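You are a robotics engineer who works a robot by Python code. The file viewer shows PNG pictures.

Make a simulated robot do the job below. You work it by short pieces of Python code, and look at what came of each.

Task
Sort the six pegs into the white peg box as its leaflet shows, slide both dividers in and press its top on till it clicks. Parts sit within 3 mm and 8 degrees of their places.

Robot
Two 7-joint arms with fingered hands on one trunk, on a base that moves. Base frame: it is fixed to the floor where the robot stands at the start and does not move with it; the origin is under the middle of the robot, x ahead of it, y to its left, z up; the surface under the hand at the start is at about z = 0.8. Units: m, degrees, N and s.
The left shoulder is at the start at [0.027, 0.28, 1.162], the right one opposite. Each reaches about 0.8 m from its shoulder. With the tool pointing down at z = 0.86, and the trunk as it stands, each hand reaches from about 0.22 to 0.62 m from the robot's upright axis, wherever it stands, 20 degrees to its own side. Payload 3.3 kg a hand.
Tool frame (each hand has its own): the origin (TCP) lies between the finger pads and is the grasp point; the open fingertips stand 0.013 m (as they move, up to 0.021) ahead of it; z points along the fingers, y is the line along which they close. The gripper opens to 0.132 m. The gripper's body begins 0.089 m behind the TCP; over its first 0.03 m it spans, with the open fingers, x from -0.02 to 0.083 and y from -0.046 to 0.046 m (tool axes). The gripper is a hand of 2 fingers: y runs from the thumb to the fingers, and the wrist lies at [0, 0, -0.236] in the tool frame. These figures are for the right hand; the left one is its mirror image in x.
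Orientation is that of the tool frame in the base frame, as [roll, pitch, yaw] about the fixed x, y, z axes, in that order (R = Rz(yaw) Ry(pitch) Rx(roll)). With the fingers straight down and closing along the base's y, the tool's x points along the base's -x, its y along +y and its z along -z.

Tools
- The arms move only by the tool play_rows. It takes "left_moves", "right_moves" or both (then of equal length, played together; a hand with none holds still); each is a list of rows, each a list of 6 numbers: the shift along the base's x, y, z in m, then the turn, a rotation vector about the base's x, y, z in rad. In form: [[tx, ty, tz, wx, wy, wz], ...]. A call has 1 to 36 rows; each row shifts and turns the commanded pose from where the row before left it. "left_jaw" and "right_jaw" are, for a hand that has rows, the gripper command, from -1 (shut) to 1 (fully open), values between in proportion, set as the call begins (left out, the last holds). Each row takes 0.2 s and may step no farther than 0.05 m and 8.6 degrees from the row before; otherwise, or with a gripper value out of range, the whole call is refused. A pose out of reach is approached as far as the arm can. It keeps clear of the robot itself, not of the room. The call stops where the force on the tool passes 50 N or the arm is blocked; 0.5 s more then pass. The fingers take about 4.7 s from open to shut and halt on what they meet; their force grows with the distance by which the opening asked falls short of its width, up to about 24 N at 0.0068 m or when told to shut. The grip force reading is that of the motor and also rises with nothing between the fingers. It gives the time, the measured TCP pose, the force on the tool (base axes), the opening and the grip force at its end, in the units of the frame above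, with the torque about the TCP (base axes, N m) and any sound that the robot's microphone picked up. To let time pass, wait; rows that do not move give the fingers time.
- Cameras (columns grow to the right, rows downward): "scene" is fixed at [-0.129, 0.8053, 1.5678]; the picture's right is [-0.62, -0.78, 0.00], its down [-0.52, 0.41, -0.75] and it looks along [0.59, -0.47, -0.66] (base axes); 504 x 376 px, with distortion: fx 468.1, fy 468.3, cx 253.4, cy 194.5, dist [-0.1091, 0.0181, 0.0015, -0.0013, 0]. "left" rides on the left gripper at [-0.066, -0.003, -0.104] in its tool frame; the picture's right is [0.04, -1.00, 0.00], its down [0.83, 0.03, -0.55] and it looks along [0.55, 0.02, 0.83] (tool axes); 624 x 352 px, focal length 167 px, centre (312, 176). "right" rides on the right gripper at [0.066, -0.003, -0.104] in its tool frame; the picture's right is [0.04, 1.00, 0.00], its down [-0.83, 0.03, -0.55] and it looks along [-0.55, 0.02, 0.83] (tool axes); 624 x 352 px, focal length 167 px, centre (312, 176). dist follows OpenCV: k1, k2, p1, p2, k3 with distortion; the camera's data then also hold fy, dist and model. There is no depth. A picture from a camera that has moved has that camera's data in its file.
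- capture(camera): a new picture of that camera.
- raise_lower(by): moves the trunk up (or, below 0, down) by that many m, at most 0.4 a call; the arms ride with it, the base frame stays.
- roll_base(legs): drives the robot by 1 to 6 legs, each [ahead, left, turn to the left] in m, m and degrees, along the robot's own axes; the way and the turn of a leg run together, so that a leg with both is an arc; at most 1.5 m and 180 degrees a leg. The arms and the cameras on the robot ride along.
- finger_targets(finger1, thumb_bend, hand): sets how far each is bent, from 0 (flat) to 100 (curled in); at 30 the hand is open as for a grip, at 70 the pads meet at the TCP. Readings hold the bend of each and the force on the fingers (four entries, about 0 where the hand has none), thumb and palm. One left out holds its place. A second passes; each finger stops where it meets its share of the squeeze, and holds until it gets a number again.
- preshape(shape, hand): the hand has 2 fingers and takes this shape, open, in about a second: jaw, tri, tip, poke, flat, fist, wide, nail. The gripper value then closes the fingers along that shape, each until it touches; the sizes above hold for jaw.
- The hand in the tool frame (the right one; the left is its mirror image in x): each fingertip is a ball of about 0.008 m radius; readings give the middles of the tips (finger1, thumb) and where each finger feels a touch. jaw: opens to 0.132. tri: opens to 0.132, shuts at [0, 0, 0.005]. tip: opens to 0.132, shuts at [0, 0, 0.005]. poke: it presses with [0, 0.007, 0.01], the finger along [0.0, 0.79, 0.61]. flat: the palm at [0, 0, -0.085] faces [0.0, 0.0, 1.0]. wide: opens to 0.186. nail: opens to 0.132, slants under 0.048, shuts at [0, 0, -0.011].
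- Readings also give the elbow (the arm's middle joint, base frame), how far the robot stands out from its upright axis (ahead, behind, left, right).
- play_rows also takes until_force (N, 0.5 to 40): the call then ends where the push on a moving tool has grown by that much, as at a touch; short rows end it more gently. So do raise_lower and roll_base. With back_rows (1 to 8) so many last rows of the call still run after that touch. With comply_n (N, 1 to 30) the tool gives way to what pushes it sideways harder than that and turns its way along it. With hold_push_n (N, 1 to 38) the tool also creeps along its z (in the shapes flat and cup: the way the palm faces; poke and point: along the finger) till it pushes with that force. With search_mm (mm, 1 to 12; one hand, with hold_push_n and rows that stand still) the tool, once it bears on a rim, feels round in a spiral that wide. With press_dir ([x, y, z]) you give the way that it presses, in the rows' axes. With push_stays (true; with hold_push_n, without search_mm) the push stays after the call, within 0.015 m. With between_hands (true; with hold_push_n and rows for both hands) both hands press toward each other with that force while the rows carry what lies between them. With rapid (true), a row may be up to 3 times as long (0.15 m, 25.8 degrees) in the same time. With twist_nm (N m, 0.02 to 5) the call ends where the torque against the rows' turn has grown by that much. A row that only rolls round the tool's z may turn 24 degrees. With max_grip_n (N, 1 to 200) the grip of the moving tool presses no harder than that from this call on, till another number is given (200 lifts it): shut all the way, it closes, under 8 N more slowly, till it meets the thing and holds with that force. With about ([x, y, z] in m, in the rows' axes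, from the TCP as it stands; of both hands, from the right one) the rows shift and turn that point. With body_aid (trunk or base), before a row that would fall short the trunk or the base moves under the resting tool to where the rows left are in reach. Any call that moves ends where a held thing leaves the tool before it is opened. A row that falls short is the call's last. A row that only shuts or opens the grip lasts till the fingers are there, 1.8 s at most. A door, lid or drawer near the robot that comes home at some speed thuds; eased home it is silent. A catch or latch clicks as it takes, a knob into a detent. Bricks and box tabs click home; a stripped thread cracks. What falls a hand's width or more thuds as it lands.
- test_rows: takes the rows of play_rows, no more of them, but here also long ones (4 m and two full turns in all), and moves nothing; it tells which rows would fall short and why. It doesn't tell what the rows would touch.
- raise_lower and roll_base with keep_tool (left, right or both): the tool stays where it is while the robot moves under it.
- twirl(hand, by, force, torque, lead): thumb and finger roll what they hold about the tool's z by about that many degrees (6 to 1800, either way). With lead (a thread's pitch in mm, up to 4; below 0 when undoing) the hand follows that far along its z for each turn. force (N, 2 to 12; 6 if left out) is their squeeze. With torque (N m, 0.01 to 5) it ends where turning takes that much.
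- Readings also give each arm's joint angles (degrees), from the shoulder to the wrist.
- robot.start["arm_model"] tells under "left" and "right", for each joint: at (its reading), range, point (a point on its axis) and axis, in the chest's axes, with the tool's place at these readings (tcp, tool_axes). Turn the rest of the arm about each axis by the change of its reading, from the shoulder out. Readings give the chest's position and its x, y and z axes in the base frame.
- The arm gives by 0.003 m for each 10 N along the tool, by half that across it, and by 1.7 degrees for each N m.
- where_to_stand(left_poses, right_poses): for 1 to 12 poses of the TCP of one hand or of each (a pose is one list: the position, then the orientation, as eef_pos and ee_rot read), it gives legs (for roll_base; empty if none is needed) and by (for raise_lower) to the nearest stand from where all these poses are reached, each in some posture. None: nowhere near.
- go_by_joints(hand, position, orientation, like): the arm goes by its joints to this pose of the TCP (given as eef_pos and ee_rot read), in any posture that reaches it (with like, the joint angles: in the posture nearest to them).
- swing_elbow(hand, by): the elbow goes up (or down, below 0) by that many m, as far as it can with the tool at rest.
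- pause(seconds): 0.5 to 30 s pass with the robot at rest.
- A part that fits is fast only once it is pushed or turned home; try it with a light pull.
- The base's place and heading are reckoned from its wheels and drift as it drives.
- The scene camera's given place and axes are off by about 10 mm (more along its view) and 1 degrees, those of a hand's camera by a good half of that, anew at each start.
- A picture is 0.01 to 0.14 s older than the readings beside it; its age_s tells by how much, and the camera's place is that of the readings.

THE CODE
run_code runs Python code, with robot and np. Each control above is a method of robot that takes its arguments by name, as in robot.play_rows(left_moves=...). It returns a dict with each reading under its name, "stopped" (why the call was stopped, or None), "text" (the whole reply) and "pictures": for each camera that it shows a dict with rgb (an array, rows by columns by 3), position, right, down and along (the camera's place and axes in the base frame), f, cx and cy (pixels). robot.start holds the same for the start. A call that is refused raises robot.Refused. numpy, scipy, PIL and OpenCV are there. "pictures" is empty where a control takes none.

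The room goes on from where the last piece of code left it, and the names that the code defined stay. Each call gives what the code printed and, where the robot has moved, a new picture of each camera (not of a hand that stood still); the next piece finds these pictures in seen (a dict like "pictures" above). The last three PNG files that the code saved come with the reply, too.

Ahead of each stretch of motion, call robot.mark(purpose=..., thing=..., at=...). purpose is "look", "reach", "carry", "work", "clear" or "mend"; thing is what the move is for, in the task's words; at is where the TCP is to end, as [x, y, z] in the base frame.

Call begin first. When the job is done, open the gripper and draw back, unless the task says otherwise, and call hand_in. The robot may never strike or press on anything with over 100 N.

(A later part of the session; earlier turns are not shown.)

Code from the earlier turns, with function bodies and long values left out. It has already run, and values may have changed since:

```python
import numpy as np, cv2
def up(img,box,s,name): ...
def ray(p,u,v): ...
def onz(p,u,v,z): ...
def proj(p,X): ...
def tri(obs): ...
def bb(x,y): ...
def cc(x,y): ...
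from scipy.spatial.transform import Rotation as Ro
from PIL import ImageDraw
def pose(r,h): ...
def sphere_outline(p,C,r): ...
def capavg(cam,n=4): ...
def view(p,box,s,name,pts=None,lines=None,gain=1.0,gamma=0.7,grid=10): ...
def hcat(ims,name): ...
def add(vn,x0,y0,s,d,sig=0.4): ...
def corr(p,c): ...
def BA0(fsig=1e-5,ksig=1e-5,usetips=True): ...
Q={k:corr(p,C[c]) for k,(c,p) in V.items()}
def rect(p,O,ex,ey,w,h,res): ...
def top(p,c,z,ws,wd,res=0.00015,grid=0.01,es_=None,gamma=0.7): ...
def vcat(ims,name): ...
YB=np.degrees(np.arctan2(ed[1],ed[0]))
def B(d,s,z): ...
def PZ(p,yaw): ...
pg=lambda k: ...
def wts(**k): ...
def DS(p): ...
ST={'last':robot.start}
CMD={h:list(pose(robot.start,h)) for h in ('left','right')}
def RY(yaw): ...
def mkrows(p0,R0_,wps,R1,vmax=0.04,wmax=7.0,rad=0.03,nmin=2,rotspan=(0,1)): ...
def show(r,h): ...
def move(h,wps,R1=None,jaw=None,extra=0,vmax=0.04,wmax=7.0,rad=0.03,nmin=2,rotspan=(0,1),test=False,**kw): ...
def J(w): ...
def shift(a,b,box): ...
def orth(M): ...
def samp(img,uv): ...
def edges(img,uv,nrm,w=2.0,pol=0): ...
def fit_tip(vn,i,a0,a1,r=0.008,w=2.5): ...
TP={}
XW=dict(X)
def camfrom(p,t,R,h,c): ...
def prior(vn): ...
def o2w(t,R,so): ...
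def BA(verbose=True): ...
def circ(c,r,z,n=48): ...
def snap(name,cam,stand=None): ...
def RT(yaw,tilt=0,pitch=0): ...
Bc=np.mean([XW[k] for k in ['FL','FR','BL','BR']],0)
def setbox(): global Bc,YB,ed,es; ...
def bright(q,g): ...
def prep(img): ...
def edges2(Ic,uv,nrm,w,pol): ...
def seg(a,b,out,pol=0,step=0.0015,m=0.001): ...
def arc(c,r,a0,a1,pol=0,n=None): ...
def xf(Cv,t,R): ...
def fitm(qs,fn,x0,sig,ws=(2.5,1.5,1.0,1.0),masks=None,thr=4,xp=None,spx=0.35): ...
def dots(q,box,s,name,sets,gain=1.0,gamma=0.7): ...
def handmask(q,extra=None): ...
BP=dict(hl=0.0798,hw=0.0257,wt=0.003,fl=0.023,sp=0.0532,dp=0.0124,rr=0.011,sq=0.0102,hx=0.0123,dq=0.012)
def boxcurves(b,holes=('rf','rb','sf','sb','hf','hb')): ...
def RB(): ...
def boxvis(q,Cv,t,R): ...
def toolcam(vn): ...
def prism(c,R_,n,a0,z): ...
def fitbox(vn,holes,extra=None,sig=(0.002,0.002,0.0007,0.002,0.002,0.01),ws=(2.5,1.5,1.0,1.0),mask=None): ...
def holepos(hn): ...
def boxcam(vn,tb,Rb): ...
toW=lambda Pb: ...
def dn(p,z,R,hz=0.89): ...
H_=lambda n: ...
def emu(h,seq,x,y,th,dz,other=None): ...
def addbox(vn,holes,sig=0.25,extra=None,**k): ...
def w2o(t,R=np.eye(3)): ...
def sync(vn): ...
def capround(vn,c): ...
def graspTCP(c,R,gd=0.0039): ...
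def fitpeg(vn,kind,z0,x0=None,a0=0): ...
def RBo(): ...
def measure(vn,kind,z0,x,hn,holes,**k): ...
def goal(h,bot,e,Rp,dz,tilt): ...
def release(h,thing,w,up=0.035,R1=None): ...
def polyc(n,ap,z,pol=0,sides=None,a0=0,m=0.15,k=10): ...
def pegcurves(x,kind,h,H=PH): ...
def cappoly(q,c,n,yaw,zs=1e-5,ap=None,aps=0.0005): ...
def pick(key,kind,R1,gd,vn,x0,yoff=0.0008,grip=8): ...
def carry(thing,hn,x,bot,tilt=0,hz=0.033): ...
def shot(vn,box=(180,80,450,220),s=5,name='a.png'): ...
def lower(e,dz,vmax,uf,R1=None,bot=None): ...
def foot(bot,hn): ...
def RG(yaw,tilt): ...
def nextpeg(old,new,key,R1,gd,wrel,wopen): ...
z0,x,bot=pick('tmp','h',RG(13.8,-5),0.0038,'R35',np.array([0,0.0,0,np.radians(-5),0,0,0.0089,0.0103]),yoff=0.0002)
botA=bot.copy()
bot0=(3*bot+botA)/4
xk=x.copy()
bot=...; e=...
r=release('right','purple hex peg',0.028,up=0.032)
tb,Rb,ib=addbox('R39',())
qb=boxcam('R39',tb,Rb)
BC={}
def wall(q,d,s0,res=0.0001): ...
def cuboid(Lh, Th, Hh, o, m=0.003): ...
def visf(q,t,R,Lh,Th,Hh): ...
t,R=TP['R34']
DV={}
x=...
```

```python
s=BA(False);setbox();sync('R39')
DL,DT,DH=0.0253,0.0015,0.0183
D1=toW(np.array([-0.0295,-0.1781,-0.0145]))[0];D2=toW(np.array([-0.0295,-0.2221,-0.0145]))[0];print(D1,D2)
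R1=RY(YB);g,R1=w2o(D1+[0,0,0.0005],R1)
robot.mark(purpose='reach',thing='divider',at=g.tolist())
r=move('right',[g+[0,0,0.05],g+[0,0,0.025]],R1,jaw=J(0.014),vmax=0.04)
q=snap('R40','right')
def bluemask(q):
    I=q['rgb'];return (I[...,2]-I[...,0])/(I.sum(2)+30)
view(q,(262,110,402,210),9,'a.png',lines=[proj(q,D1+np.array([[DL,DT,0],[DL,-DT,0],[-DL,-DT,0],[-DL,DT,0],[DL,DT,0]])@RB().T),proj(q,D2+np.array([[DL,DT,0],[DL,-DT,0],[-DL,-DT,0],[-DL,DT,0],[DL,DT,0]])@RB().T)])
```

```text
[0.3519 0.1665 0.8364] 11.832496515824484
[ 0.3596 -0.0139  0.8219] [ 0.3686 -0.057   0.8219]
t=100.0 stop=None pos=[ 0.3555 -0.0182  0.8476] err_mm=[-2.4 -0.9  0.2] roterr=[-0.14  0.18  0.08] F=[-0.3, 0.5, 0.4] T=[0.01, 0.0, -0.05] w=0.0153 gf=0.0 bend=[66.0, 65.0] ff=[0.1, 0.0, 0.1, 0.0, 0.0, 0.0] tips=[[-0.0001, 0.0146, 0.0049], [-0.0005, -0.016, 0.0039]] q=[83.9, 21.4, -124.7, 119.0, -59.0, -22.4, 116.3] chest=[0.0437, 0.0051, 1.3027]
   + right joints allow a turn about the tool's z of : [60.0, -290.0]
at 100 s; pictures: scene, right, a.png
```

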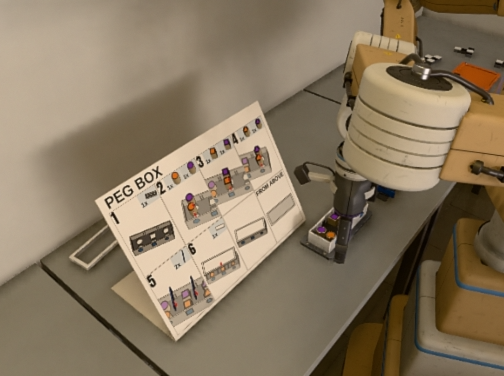

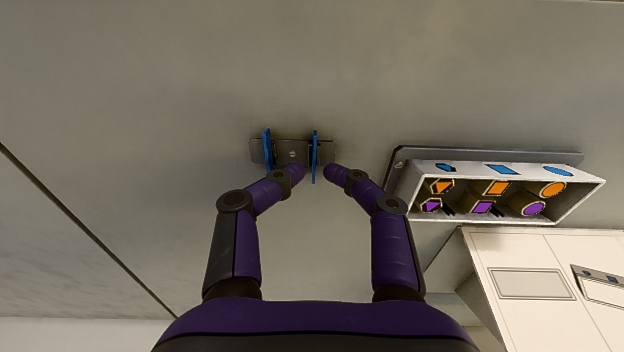

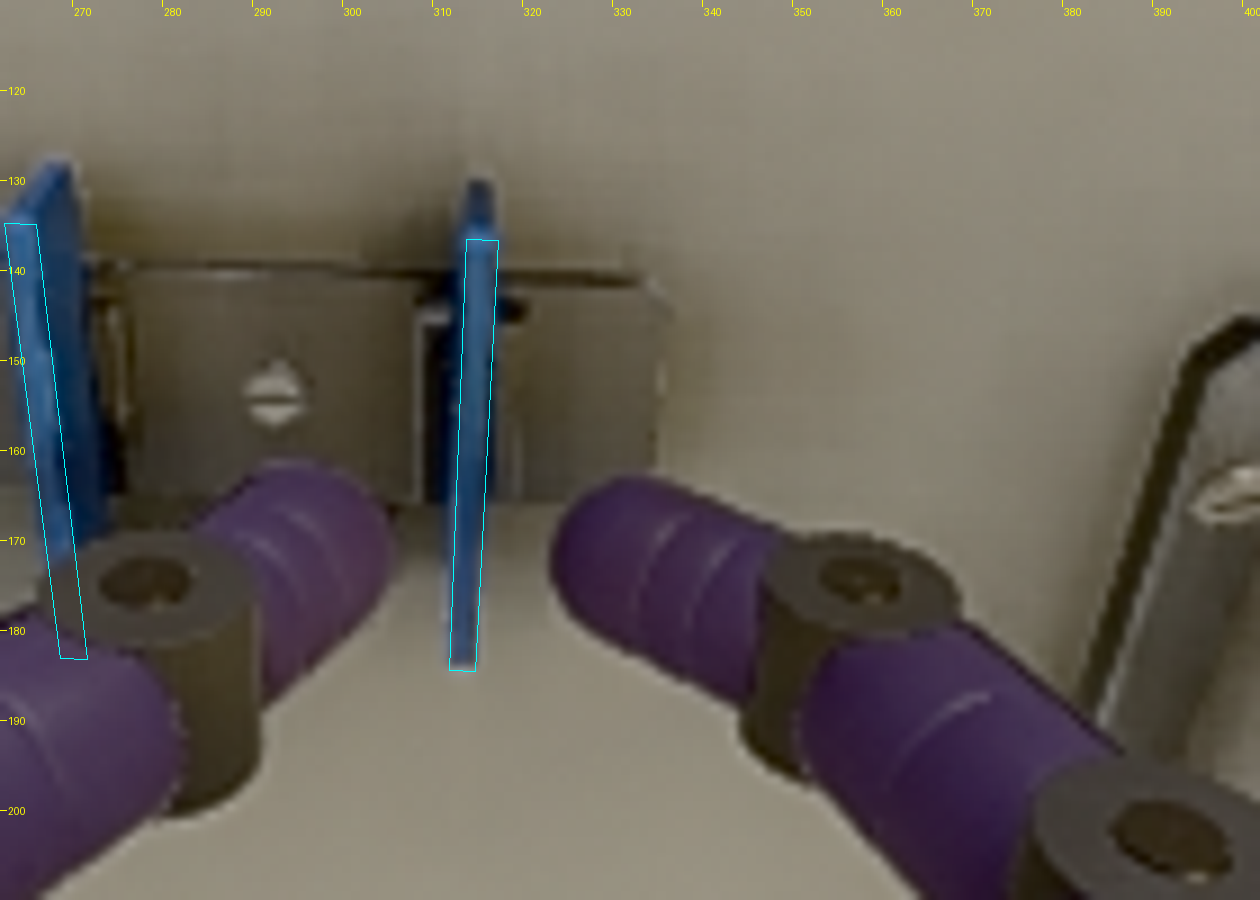

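```python
def divcurves(x):
    # tool frame, z down; origin top centre; x length (+x toward camera)
    Cs=[]
    for s_ in (1,-1):
        Cs+=[seg([0.011,s_*x[6],0],[0.024,s_*x[6],0],[0,s_,0],0,0.001,0),seg([-0.011,s_*x[6],0],[-0.024,s_*x[6],0],[0,s_,0],0,0.001,0),seg([DL,s_*x[6],0.002],[DL,s_*x[6],DH-0.003],[0,s_,0],0,0.0015,0)]
    Cs+=[seg([-DL+0.0003,-0.0007,0.0003],[-DL+0.0003,0.0007,0.0003],[-1,0,0],0,0.00025,0),seg([DL-0.0002,-0.0007,DH-0.0003],[DL-0.0002,0.0007,DH-0.0003],[1,0,0],0,0.00025,0)]
    return xf(np.vstack(Cs),x[:3],Ro.from_rotvec(x[3:6]).as_matrix())
def fitdiv(vn,x0,ps=0.02):
    qt=toolcam(vn)
    x,sd,inf=fitm(qt,divcurves,x0,[0.002,0.002,0.0001,0.05,ps,0.05,0.0003],ws=(1.4,1.2,1.0))
    bot=x[:3]+Ro.from_rotvec(x[3:6]).apply([0,0,DH])
    print(vn,'div top',(x[:3]*1000).round(2),'rot',np.degrees(x[3:6]).round(1),'+-',np.degrees(sd[3:6]).round(1),(x[6:]*1000).round(2),inf['n'],round(inf['med'],2),'bottom',(bot*1000).round(2))
    return x,bot,inf
def pickdiv(vn,D,n1,n2):
    t,R=TP[vn];x,bot,inf=fitdiv(vn,np.r_[R.T@(D-t),0,0,0,DT],0.002)
    c=t+R@x[:3];print(c,D);sync(vn)
    g,R1=w2o(np.r_[c[:2],D[2]+0.0005],RY(YB))
    move('right',[g+[0,0,0.012],g],R1,vmax=0.012,rotspan=(0,0.6))
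    snap(n1,'right');tb,Rb,ib=fitbox(n1,());t,R=TP[n1];print('z0 by reading',(R.T@(D-t))[2],'by box',tb[2]+0.0138)
    z0=((R.T@(D-t))[2]+tb[2]+0.0138+0.0005)/3
    x,bot,inf=fitdiv(n1,np.r_[0,0,z0,0,0,0,DT],0.002)
    r=move('right',[g],jaw=-1,nmin=1,max_grip_n=8)
    snap(n2,'right');x2,bot,inf2=fitdiv(n2,x)
    hcat([dots(Q[n1],(290,130,340,210),11,None,[(inf['M'][0],(0,255,255))]),dots(Q[n2],(290,130,340,210),11,None,[(inf2['M'][0],(0,255,255))])],'c.png')
    return x,x2,bot
xa,x,bot=pickdiv('R40',D1,'R41','R42')
```

```text
R40 div top [-1.82  0.1  25.67] rot [-0.4 -0.   0. ] +- [0.7 0.1 0.2] [1.46] [78] 0.1 bottom [-1.82  0.21 43.97]
[ 0.3593 -0.0141  0.8219] [ 0.3596 -0.0139  0.8219]
t=101.1 stop=None pos=[ 0.3582 -0.0173  0.8225] err_mm=[0.6 0.2 0.1] roterr=[-0.06 -0.22 -0.42] F=[0.3, 0.3, 0.4] T=[-0.06, 0.01, -0.02] w=0.0153 gf=0.1 bend=[66.0, 65.0] ff=[0.0, 0.0, 0.1, 0.0, 0.0, 0.0] tips=[[-0.0001, 0.0146, 0.0049], [-0.0005, -0.016, 0.0039]] q=[80.0, 20.7, -125.8, 114.2, -56.8, -24.6, 113.0] chest=[0.0437, 0.0051, 1.3027]
   + right joints allow a turn about the tool's z of : [60.0, -290.0]
R41 box off [-0.39 -0.24  0.5 ] [ 0.07  0.02 -0.  ] sd [0.19 0.29 0.19] [218] 0.18
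z0 by reading 0.0006319353656208685 by box -0.000358527958566876
R41 div top [ 1.2  -0.61  0.24] rot [-0.7 -0.  -0.7] +- [0.7 0.1 0.1] [1.56] [75] 0.12 bottom [ 1.2  -0.38 18.54]
t=102.5 stop=None pos=[ 0.358  -0.0174  0.8226] err_mm=[0.4 0.1 0.2] roterr=[-0.04 -0.31 -0.42] F=[0.2, 0.8, -0.2] T=[0.03, -0.04, 0.0] w=0.0003 gf=8.3 bend=[70.0, 70.0] ff=[6.7, 0.0, 0.1, 0.0, 6.3, 0.1] tips=[[0.0005, 0.0064, 0.0057], [0.0003, -0.0083, 0.0044]] q=[80.0, 20.8, -125.8, 114.3, -56.8, -24.7, 113.0] chest=[0.0437, 0.0052, 1.3027]
   + left_mean force : [-0.04, 0.01, 0.19]
   + right_mean force : [0.04, 0.18, 0.25]
   + right_touch : [[-0.0003, 0.0021, 0.0056], [0.0002, -0.0005, 0.0035]]
   + right joints allow a turn about the tool's z of : [60.0, -290.0]
R42 div top [0.57 0.39 0.22] rot [ 2.5 -1.1 -0.1] +- [0.6 0.8 0.2] [1.53] [78] 0.11 bottom [ 0.22 -0.41 18.5 ]
at 103 s; pictures: scene, right, c.png
```

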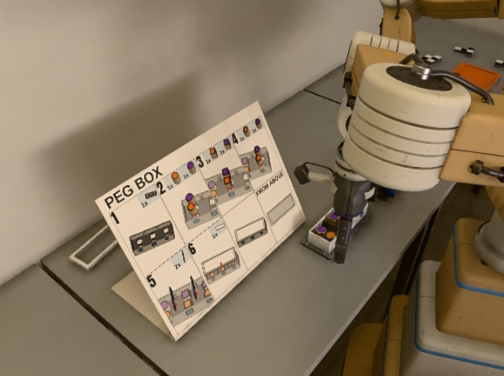

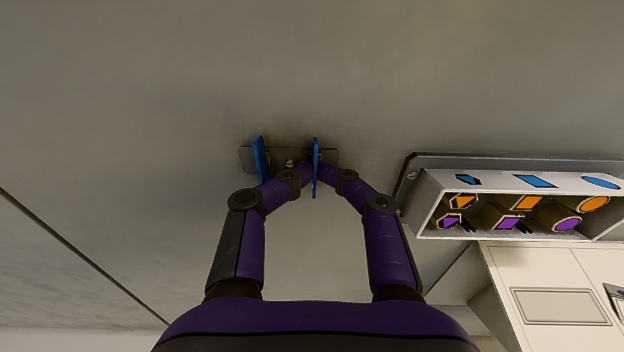

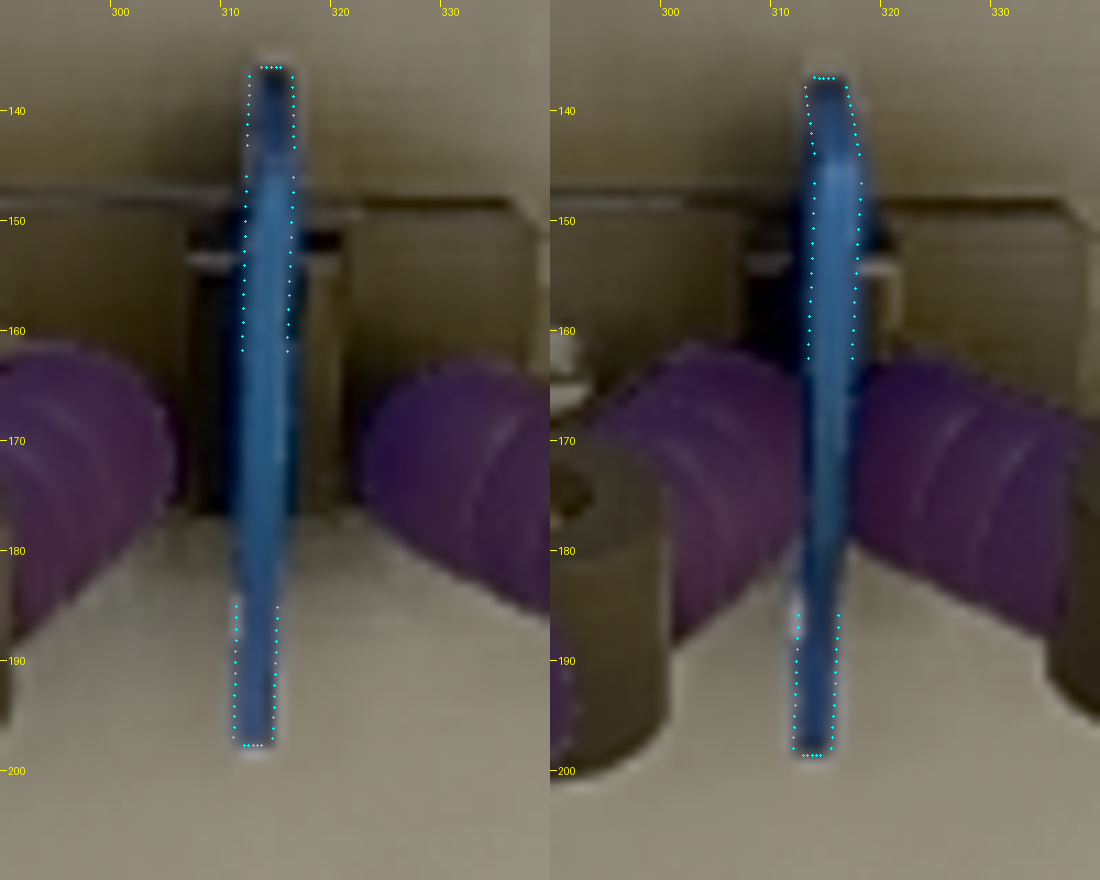

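```python
def carrydiv(s0,x,bot):
    R1=RB()@RY(0)@Ro.from_rotvec(x[3:6]*[1,0,1]).as_matrix().T
    g,R1=w2o(toW(np.array([0,s0,0.010]))[0]-R1@bot,R1)
    robot.mark(purpose='carry',thing='divider',at=(g-[0,0,0.024]).tolist())
    p0=CMD['right'][0];wp=[p0+[0,0,0.06],g+[0,0,0.02],g]
    assert 'every' in move('right',wp,R1,vmax=0.03,rotspan=(0.15,0.9),test=True)['text']
    return move('right',wp,R1,vmax=0.03,rotspan=(0.15,0.9),rad=0.025)
def measdiv(vn,x0,s0,keep=False):
    snap(vn,'right');x,bot,ip=fitdiv(vn,x0)
    if keep: x=x0;bot=x[:3]+Ro.from_rotvec(x[3:6]).apply([0,0,DH])
    m=ip['M'][0];tb,Rb,ib=fitbox(vn,(),np.vstack([m+[2,0],m-[2,0]]))
    e=tb+Rb@bot-[0,s0,0];Rp=Rb@Ro.from_rotvec(x[3:6]).as_matrix()@RY(0).T
    print('foot-slot (d,s,z over rim) mm',(e*1000).round(2),'rot in box',np.degrees(Ro.from_matrix(Rp).as_rotvec()).round(1),'tool',(tb*1000).round(1))
    ST['m']=(ib,ip,tb,Rb);return x,bot,e,Rp
carrydiv(0.027,x,bot)
x,bot,e,Rp=measdiv('R43',x,0.027);shot('R43',box=(270,110,360,210),s=10)
def sideview(vn,x,name):
    ql=snap(vn,'left');tbl,Rbl,_=fitbox(vn,());qb=boxcam(vn,tbl,Rbl);tb,Rb=ST['m'][2:]
    Pd=np.array([[DL,DT,0],[-DL,DT,0],[-DL,DT,DH],[DL,DT,DH],[DL,DT,0]]);Pd=(Ro.from_rotvec(x[3:6]).apply(Pd)+x[:3])@Rb.T+tb
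    uv=proj(qb,Pd);u,v=uv[:4].mean(0)
    hcat([view(qb,(u-28,v-25,u+28,v+25),14,None),view(qb,(u-28,v-25,u+28,v+25),14,None,lines=[uv])],name);return qb
sideview('L43',x,'b.png');
```

```text
14 every row is in reach
t=106.2 stop=None pos=[0.3486 0.1897 0.8645] err_mm=[ 1.8  0.4 -0.4] roterr=[ 0.06 -0.2  -0.39] F=[0.3, 0.3, 0.1] T=[0.06, 0.01, -0.03] w=0.0002 gf=7.7 bend=[70.0, 71.0] ff=[7.1, 0.0, 0.0, 0.0, 7.1, 0.0] tips=[[0.0005, 0.0064, 0.0057], [0.0001, -0.0069, 0.0043]] q=[84.9, -9.9, -117.7, 72.9, -60.6, 1.3, 108.6] chest=[0.0432, 0.0055, 1.3009]
   + right_touch : [[0.0, 0.0023, 0.0044], [0.0001, -0.0006, 0.0038]]
   + right joints allow a turn about the tool's z of : [80.0, -90.0]
R43 div top [0.87 0.61 0.2 ] rot [ 1.8 -1.8 -0.1] +- [0.6 0.8 0.2] [1.49] [73] 0.17 bottom [ 0.3   0.03 18.48]
R43 box off [ 0.2  -0.11 -0.82] [ 0.02  0.01 -0.04] sd [0.05 0.1  0.1 ] [173] 0.11
foot-slot (d,s,z over rim) mm [ 1.24  1.23 10.06] rot in box [ 0.6 -2.  -0.4] tool [ 1.5 27.4 28.5]
L43 box off [ 0.32 -0.61 -1.27] [ 0.09  0.   -0.02] sd [0.08 0.28 0.33] [191] 0.18
at 106 s; pictures: scene, right, a.png, b.png
```

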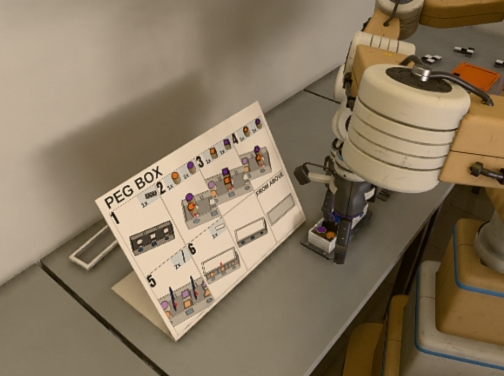

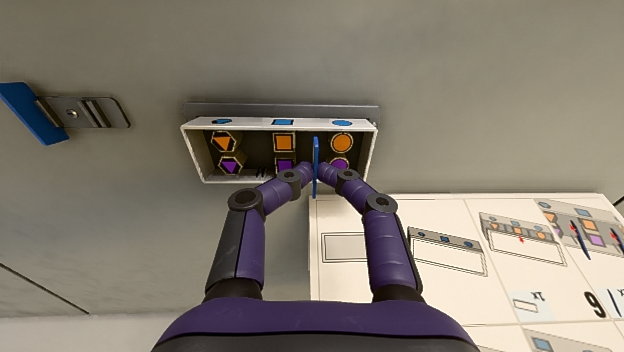

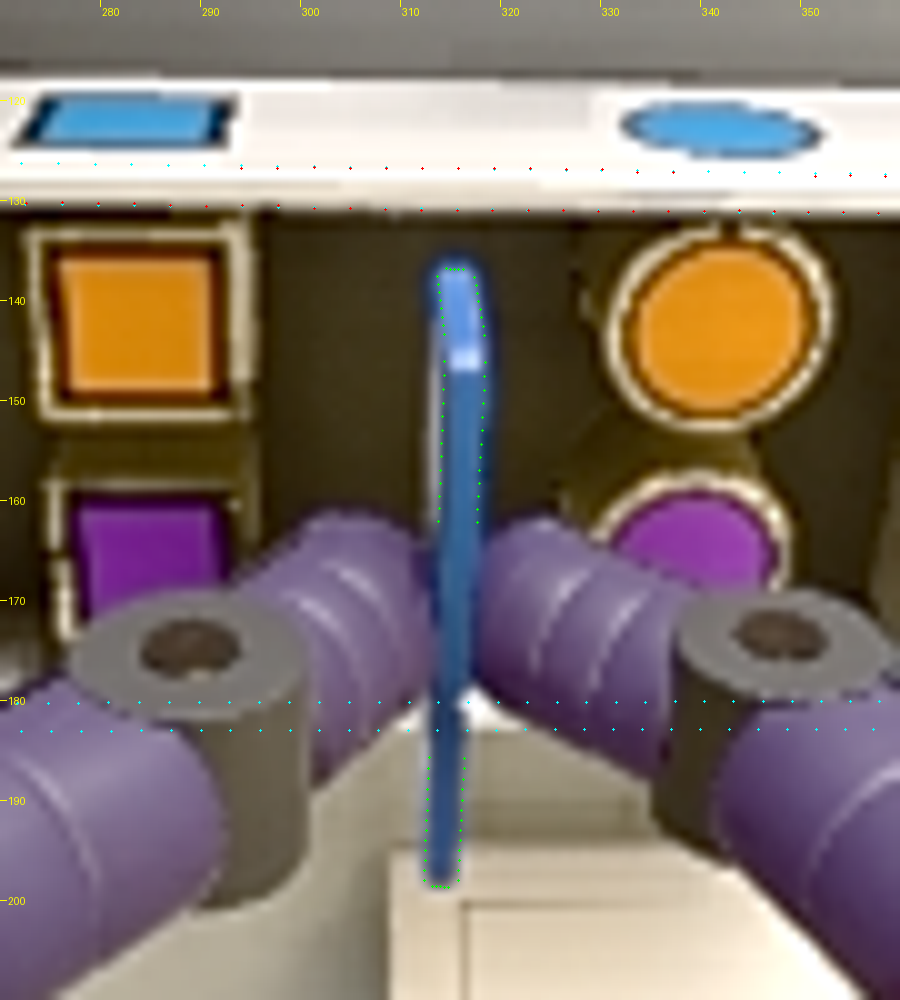

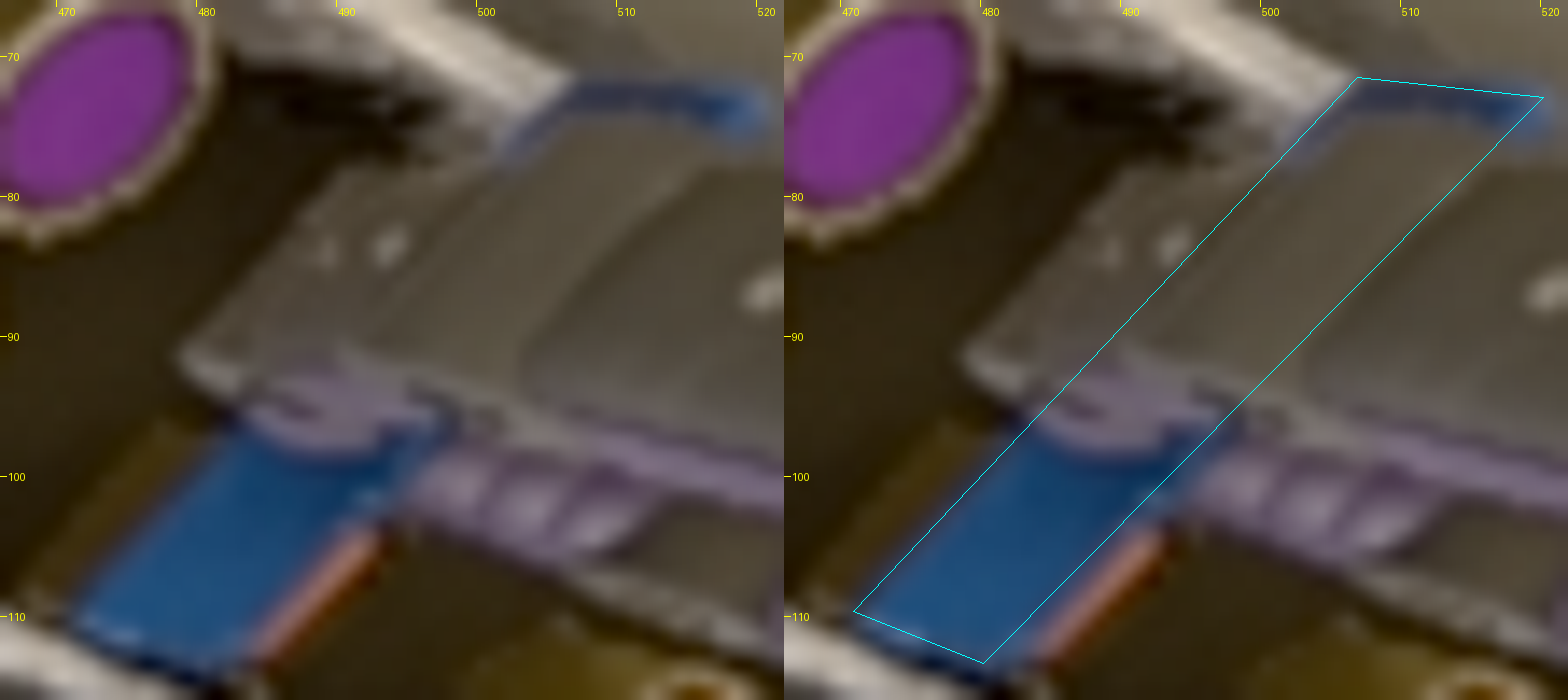

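```python
xk=x.copy();xk[4]=np.radians(-1.2);xk[0]=0.0007
M=RBo();R1=M@Ro.from_rotvec(np.radians([-0.5,1.0,0.4])).as_matrix()@M.T@CMD['right'][1]
e[:2]*=0.8
r=lower(e,0.0015,0.003,4,R1,bot)
x,bot,e,Rp=measdiv('R44',xk,0.027);shot('R44',box=(270,110,360,210),s=9)
sideview('L44',x,'b.png');
```

```text
t=107.7 stop=None pos=[0.3484 0.1875 0.8556] err_mm=[ 2.1 -0.8 -0.7] roterr=[-0.1   0.08 -0.28] F=[-0.6, -0.2, -0.1] T=[-0.01, -0.01, 0.01] w=0.0002 gf=8.0 bend=[70.0, 71.0] ff=[7.1, 0.1, 0.0, 0.1, 7.2, 0.1] tips=[[0.0005, 0.0064, 0.0057], [0.0001, -0.0069, 0.0043]] q=[83.7, -10.1, -118.4, 70.7, -59.9, 2.6, 106.5] chest=[0.0431, 0.0056, 1.3009]
   + right_touch : [[0.0001, 0.0024, 0.0056], [0.0002, -0.0008, 0.0034]]
   + right joints allow a turn about the tool's z of : [80.0, -90.0]
R44 div top [0.74 0.65 0.17] rot [ 2.7 -1.9  0.2] +- [0.7 0.8 0.2] [1.49] [77] 0.19 bottom [ 0.14 -0.2  18.44]
R44 box off [ 0.44 -0.99 -0.44] [-0.03 -0.04  0.03] sd [0.05 0.1  0.09] [162] 0.18
foot-slot (d,s,z over rim) mm [ 0.18 -1.06  1.15] rot in box [-0.7 -0.9 -0.1] tool [ 0.6 25.5 19.6]
L44 box off [ 0.36 -0.45 -1.11] [0.08 0.01 0.07] sd [0.08 0.27 0.33] [183] 0.18
at 108 s; pictures: scene, right, a.png, b.png
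```

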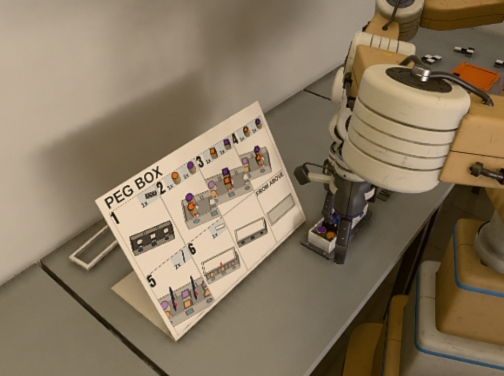

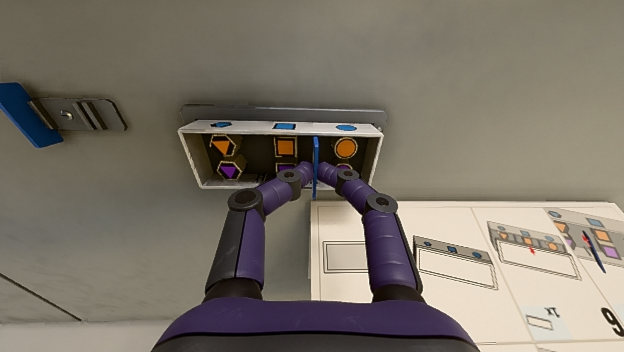

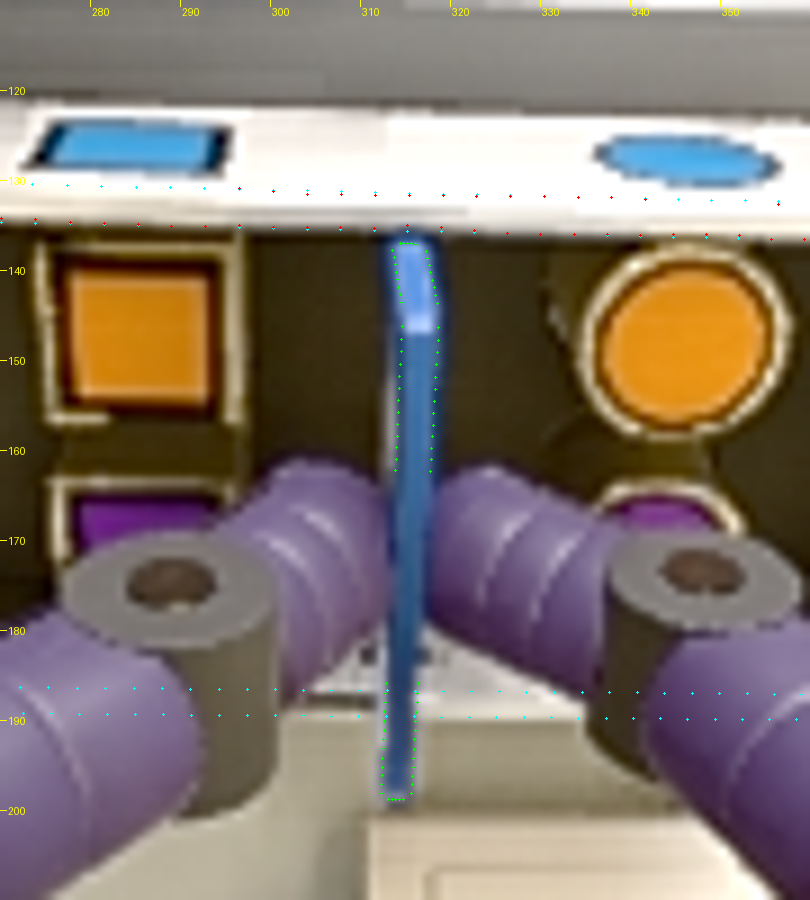

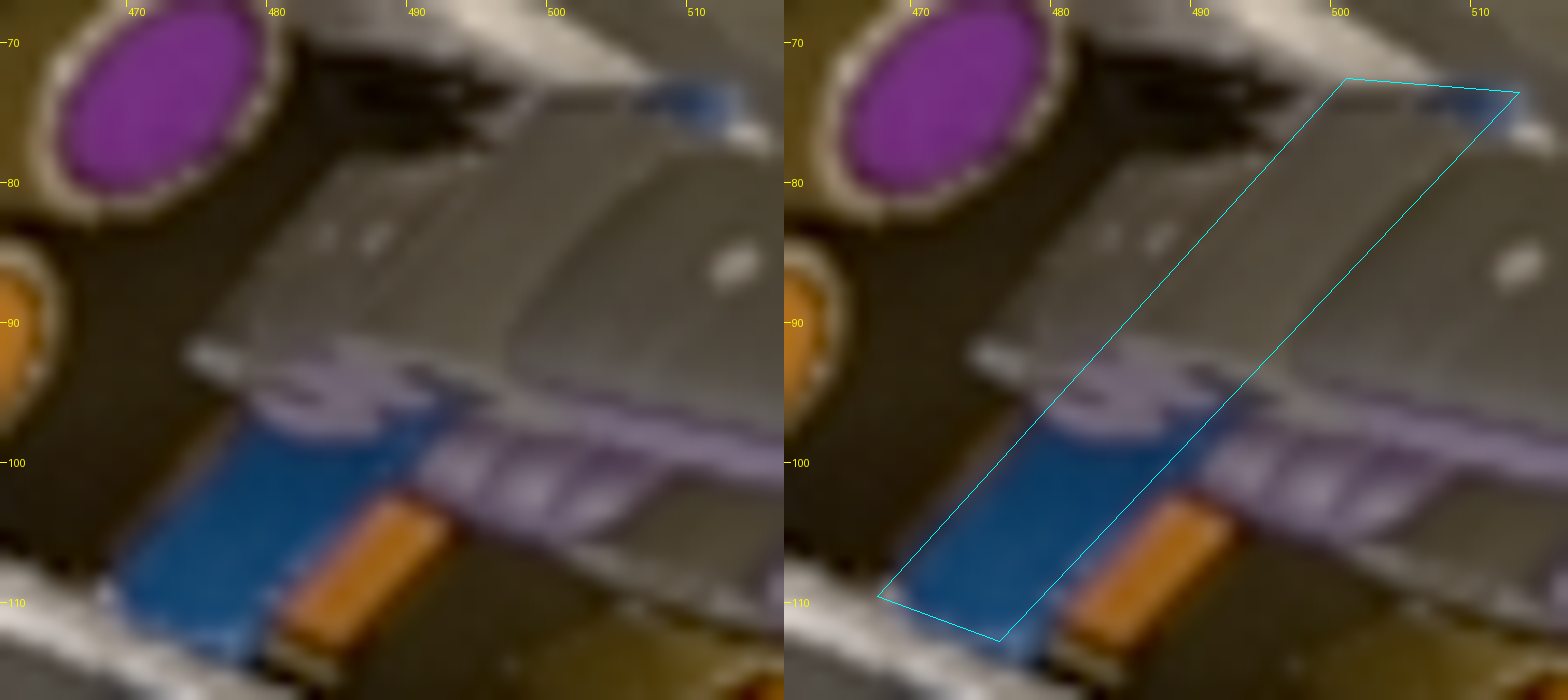

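```python
xk=(xk+x)/2
r=lower(np.array([0.00005,-0.0004,e[2]]),-0.003,0.002,4)
x,bot,e,Rp=measdiv('R45',xk,0.027,keep=True);shot('R45',box=(270,110,360,210),s=9)
if r['stopped'] is None and abs(e[1])<0.00045:
    r=lower(np.array([0,0,e[2]]),-0.013,0.003,4)
    x,bot,e,Rp=measdiv('R46',xk,0.027,keep=True);shot('R46',box=(270,120,360,220),s=9,name='b.png')
```

```text
t=108.8 stop=None pos=[0.3478 0.1885 0.852 ] err_mm=[ 1.6 -0.2 -0.2] roterr=[-0.1   0.08 -0.28] F=[0.5, 0.4, 0.0] T=[0.01, -0.03, 0.0] w=0.0002 gf=8.2 bend=[70.0, 71.0] ff=[7.1, 0.0, 0.1, 0.0, 7.1, 0.1] tips=[[0.0005, 0.0064, 0.0057], [0.0001, -0.0069, 0.0043]] q=[83.1, -10.5, -118.7, 69.6, -59.6, 2.7, 105.9] chest=[0.0432, 0.0055, 1.3009]
   + right_touch : [[-0.0003, 0.0023, 0.0044], [-0.0001, -0.0011, 0.0033]]
   + right joints allow a turn about the tool's z of : [90.0, -80.0]
R45 div top [1.47 0.3  0.19] rot [ 1.  -1.  -0.1] +- [0.8 0.8 0.2] [1.73] [73] 0.2 bottom [ 1.17 -0.02 18.48]
R45 box off [-0.07 -0.57  0.01] [ 0.01  0.02 -0.04] sd [0.05 0.1  0.08] [163] 0.18
foot-slot (d,s,z over rim) mm [ 0.24  0.04 -2.74] rot in box [-0.3 -0.6 -0. ] tool [ 0.8 26.5 15.7]
t=110.5 stop=None pos=[0.3489 0.1892 0.8408] err_mm=[ 2.7  0.5 -1.1] roterr=[-0.1   0.08 -0.28] F=[-0.2, -0.7, 0.3] T=[0.01, 0.0, 0.01] w=0.0002 gf=7.5 bend=[70.0, 71.0] ff=[7.2, 0.0, 0.1, 0.0, 7.2, 0.1] tips=[[0.0005, 0.0064, 0.0057], [0.0001, -0.0069, 0.0043]] q=[81.6, -11.0, -119.6, 67.7, -58.7, 2.4, 105.0] chest=[0.0431, 0.0056, 1.3009]
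   + right_touch : [[-0.0003, 0.0015, 0.0052], [-0.0001, -0.0012, 0.0042]]
   + right joints allow a turn about the tool's z of : [90.0, -80.0]
R46 div top [0.88 0.25 0.19] rot [ 0.3 -0.9 -0.4] +- [1.  1.  0.2] [1.85] [64] 0.16 bottom [ 0.59  0.16 18.48]
R46 box off [ 1.26 -0.57 -0.7 ] [0.01 0.   0.03] sd [0.05 0.11 0.08] [161] 0.18
foot-slot (d,s,z over rim) mm [  0.24   0.12 -13.08] rot in box [-0.3 -0.5 -0.1] tool [ 0.8 26.6  5.4]
at 111 s; pictures: scene, right, a.png, b.png
```

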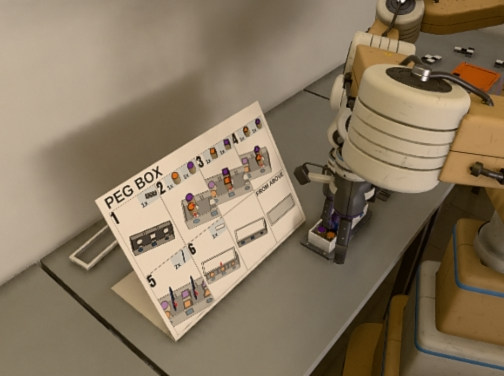

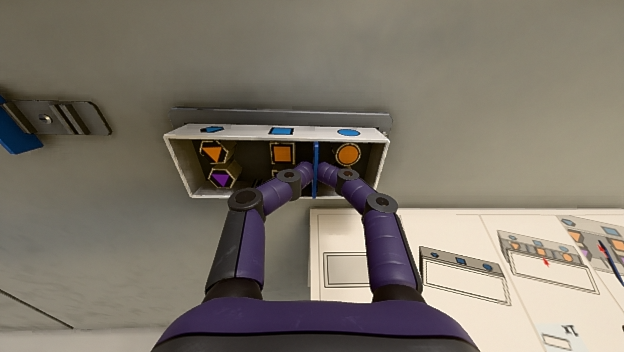

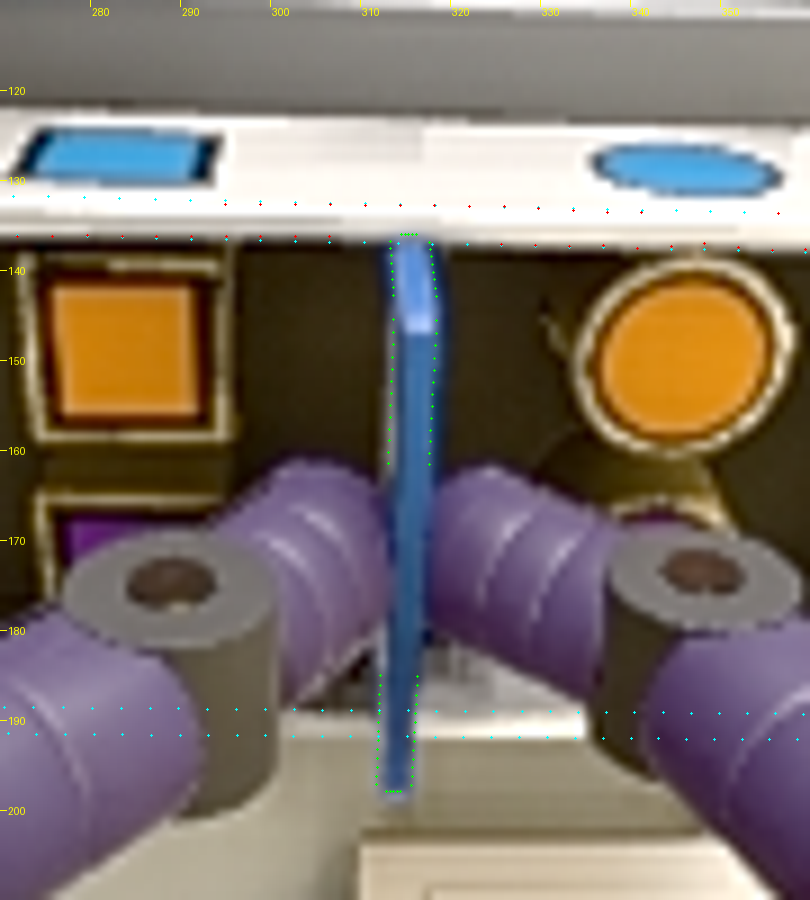

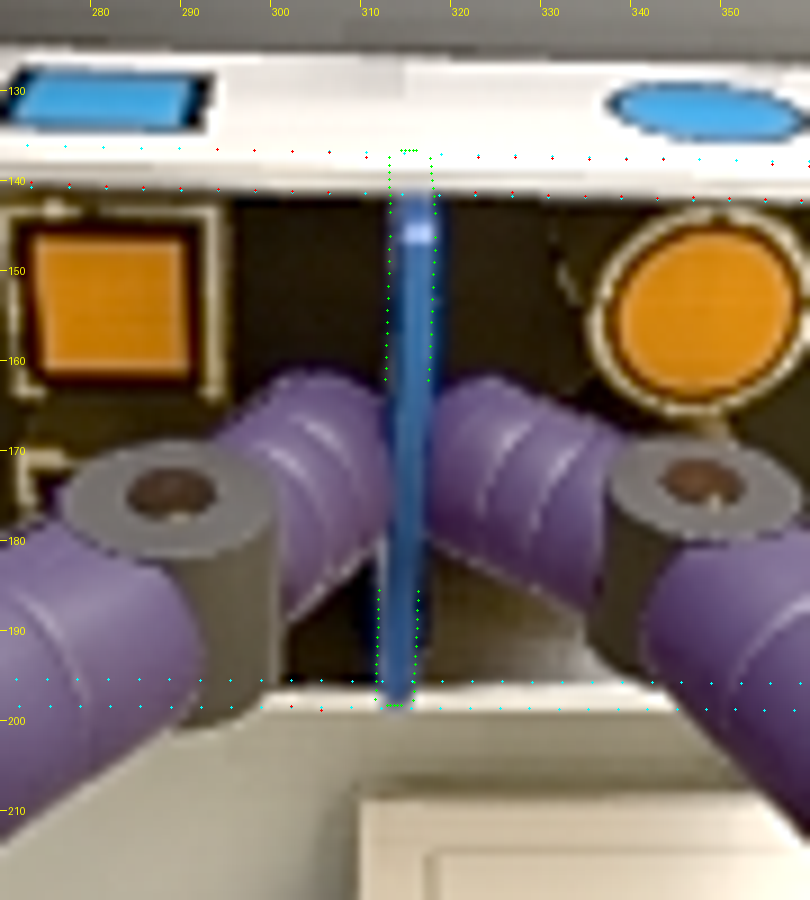

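```python
r=release('right','divider',0.007,up=0.03)
def checkdiv(vn,s0,name='a.png'):
    snap('R'+vn,'right');tb,Rb,ib=addbox('R'+vn,());qb=boxcam('R'+vn,tb,Rb)
    snap('L'+vn,'left');tb,Rb,ib=fitbox('L'+vn,());ql=boxcam('L'+vn,tb,Rb)
    z=-BP['fl']+DH;Pd=np.array([[DL,s0+DT,z],[-DL,s0+DT,z],[-DL,s0-DT,z],[DL,s0-DT,z],[DL,s0+DT,z]]);ims=[]
    for q in (qb,ql):
        uv=proj(q,Pd);u,v=uv[:4].mean(0);ims.append(view(q,(u-38,v-36,u+38,v+36),10,None,lines=[uv],gain=1.2))
    hcat(ims,name);return qb
qb=checkdiv('47',0.027)
```

```text
t=111.6 stop=None pos=[0.349  0.1889 0.8408] err_mm=[ 2.8  0.2 -1.1] roterr=[ 0.02  0.   -0.39] F=[0.0, -0.7, 0.3] T=[0.01, 0.0, 0.01] w=0.0068 gf=0.0 bend=[68.0, 68.0] ff=[0.1, 0.0, 0.0, 0.0, 0.0, 0.1] tips=[[-0.0005, 0.0119, 0.005], [0.0002, -0.0105, 0.0039]] q=[81.6, -11.0, -119.6, 67.8, -58.7, 2.3, 105.0] chest=[0.0432, 0.0055, 1.3009]
   + left_mean force : [0.17, 0.06, 0.11]
   + right_mean force : [-0.17, 0.11, -0.05]
   + right joints allow a turn about the tool's z of : [90.0, -80.0]
t=112.8 stop=None pos=[0.3476 0.1892 0.8715] err_mm=[ 1.4  0.5 -0.4] roterr=[ 0.02  0.   -0.39] F=[0.4, 0.5, 0.0] T=[0.02, 0.04, 0.0] w=0.008 gf=0.2 bend=[68.0, 67.0] ff=[0.1, 0.1, 0.0, 0.0, 0.0, 0.0] tips=[[0.0001, 0.0121, 0.0043], [-0.0003, -0.013, 0.0037]] q=[85.4, -9.3, -116.2, 73.0, -62.0, 2.6, 107.4] chest=[0.0432, 0.0054, 1.3009]
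   + right joints allow a turn about the tool's z of : [80.0, -100.0]
R47 box off [ 0.39 -0.31 -0.04] [-0.03 -0.03 -0.07] sd [0.05 0.1  0.1 ] [176] 0.18
L47 box off [ 0.21 -0.66 -1.01] [ 0.02  0.01 -0.03] sd [0.08 0.27 0.32] [207] 0.19
at 113 s; pictures: scene, right, a.png
```

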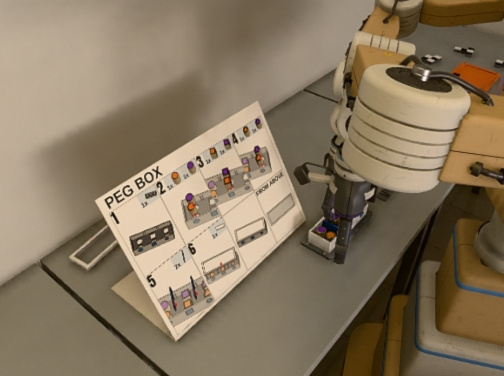

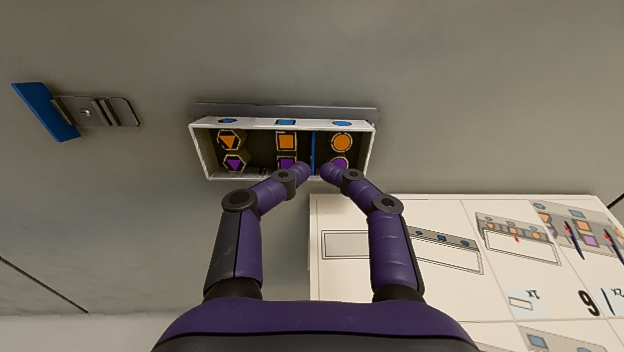

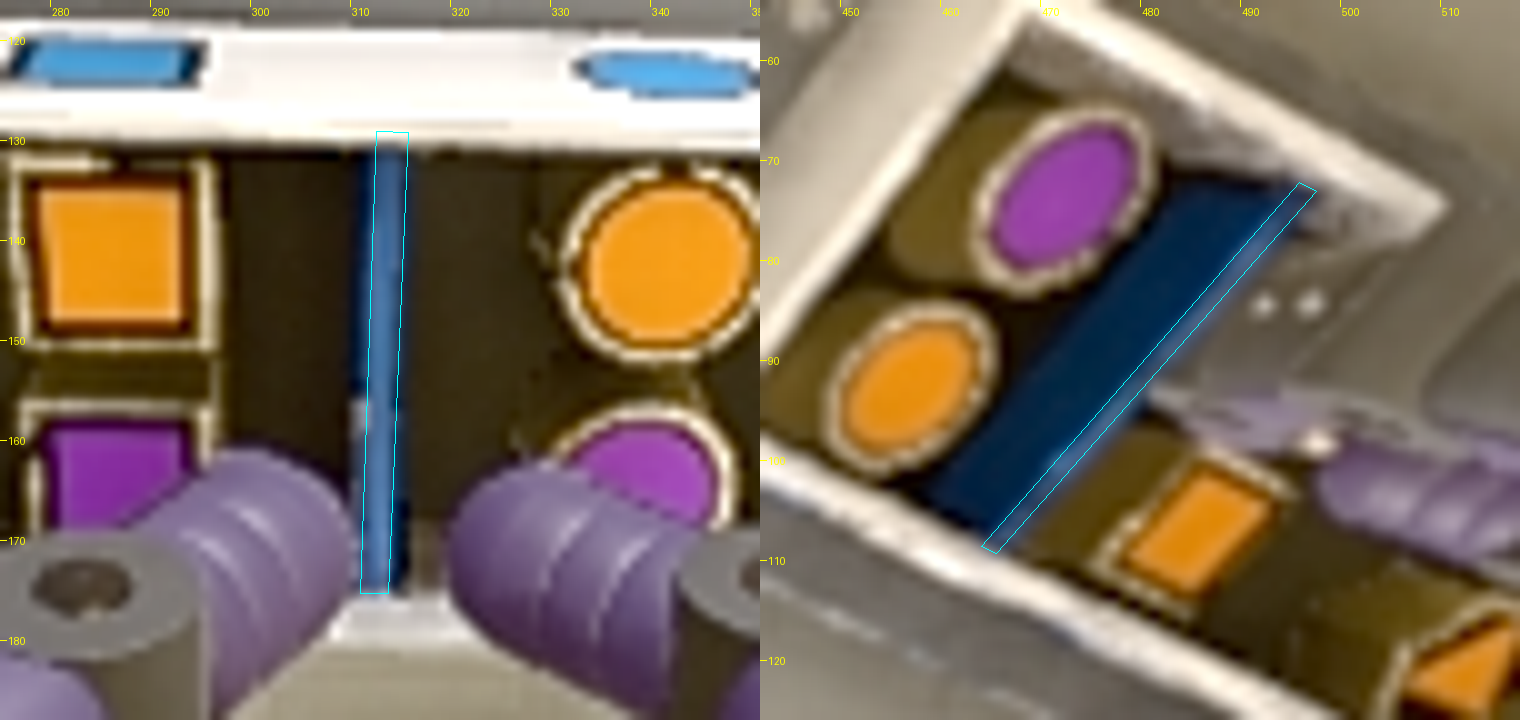

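```python
s=BA(False);setbox();sync('R47')
R1=RY(YB);g,R1=w2o(D2+[0,0,0.0005],R1)
robot.mark(purpose='reach',thing='second divider',at=g.tolist())
wp=[g+[0,0,0.052],g+[0,0,0.025]]
assert 'every' in move('right',wp+[g],R1,test=True)['text']
r=move('right',wp,R1,jaw=J(0.014),vmax=0.04)
snap('R48','right')
t,R=TP['R48'];x_,_,inf=fitdiv('R48',np.r_[R.T@(D2-t),0,0,0,DT],0.002)
dots(Q['R48'],(280,115,350,200),8,'a.png',[(inf['M'][0],(0,255,255))])
assert inf['med']<0.2 and abs(x_[6]-DT)<0.0003 and abs(x_[5])<0.03
xa,x,bot=pickdiv('R48',D2,'R49','R50')
```

```text
[0.3519 0.1665 0.8364] 11.82877392979113
12 every row is in reach
t=116.1 stop=None pos=[ 0.3675 -0.0606  0.8479] err_mm=[ 1.  -0.2  0.5] roterr=[ 0.1   0.02 -0.11] F=[0.4, -0.9, -0.3] T=[0.02, 0.0, -0.01] w=0.0152 gf=0.0 bend=[66.0, 65.0] ff=[0.0, 0.0, 0.0, 0.0, 0.1, 0.0] tips=[[-0.0004, 0.0148, 0.0058], [0.0, -0.0156, 0.0036]] q=[82.0, 31.3, -124.2, 124.8, -60.5, -27.3, 111.8] chest=[0.045, 0.0047, 1.3009]
   + right joints allow a turn about the tool's z of : [60.0, -280.0]
R48 div top [ 0.08  0.18 26.11] rot [-0.9  0.  -0.2] +- [0.6 0.1 0.2] [1.4] [78] 0.1 bottom [ 0.08  0.46 44.4 ]
R48 div top [ 0.08  0.18 26.11] rot [-0.9  0.  -0.2] +- [0.6 0.1 0.2] [1.4] [78] 0.1 bottom [ 0.08  0.46 44.4 ]
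[ 0.369  -0.0571  0.8219] [ 0.3686 -0.057   0.8219]
t=117.4 stop=None pos=[ 0.3663 -0.0608  0.8218] err_mm=[-0.6 -0.2 -0.6] roterr=[-0.02  0.1  -0.01] F=[0.0, 0.4, -0.2] T=[0.01, 0.0, 0.0] w=0.0152 gf=0.0 bend=[66.0, 65.0] ff=[0.1, 0.1, 0.0, 0.1, 0.0, 0.0] tips=[[-0.0004, 0.0148, 0.0058], [0.0, -0.0156, 0.0036]] q=[77.9, 31.0, -124.8, 119.8, -57.4, -29.1, 106.9] chest=[0.045, 0.0047, 1.3009]
   + right joints allow a turn about the tool's z of : [70.0, -280.0]
R49 box off [-0.27  0.1  -0.26] [-0.06  0.04 -0.02] sd [0.24 0.36 0.24] [189] 0.18
z0 by reading 0.00018751298754612894 by box -0.000525914831261496
R49 div top [0.54 0.49 0.06] rot [ 0.5  0.  -0.2] +- [0.6 0.1 0.1] [1.52] [77] 0.1 bottom [ 0.54  0.35 18.36]
t=118.5 stop=None pos=[ 0.3677 -0.0613  0.8226] err_mm=[ 0.8 -0.7  0.2] roterr=[-0.02  0.1  -0.01] F=[0.6, 0.7, -0.7] T=[0.03, 0.04, 0.02] w=0.0002 gf=7.7 bend=[70.0, 69.0] ff=[5.1, 0.1, 0.0, 0.1, 3.5, 0.0] tips=[[0.0004, 0.0071, 0.0043], [0.0, -0.0086, 0.0037]] q=[77.8, 30.9, -124.8, 119.8, -57.4, -29.1, 106.9] chest=[0.0449, 0.0048, 1.3008]
   + left_mean force : [-0.07, -0.04, 0.01]
   + right_mean force : [-0.24, 0.24, 0.05]
   + right_touch : [[0.0006, 0.0019, 0.0069], [-0.0006, -0.0019, 0.0045]]
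   + right joints allow a turn about the tool's z of : [70.0, -280.0]
R50 div top [-0.3   0.13  0.06] rot [ 2.8 -0.3  0.4] +- [0.6 0.7 0.2] [1.41] [75] 0.16 bottom [-0.39 -0.75 18.34]
at 118 s; pictures: scene, right, a.png, c.png
```

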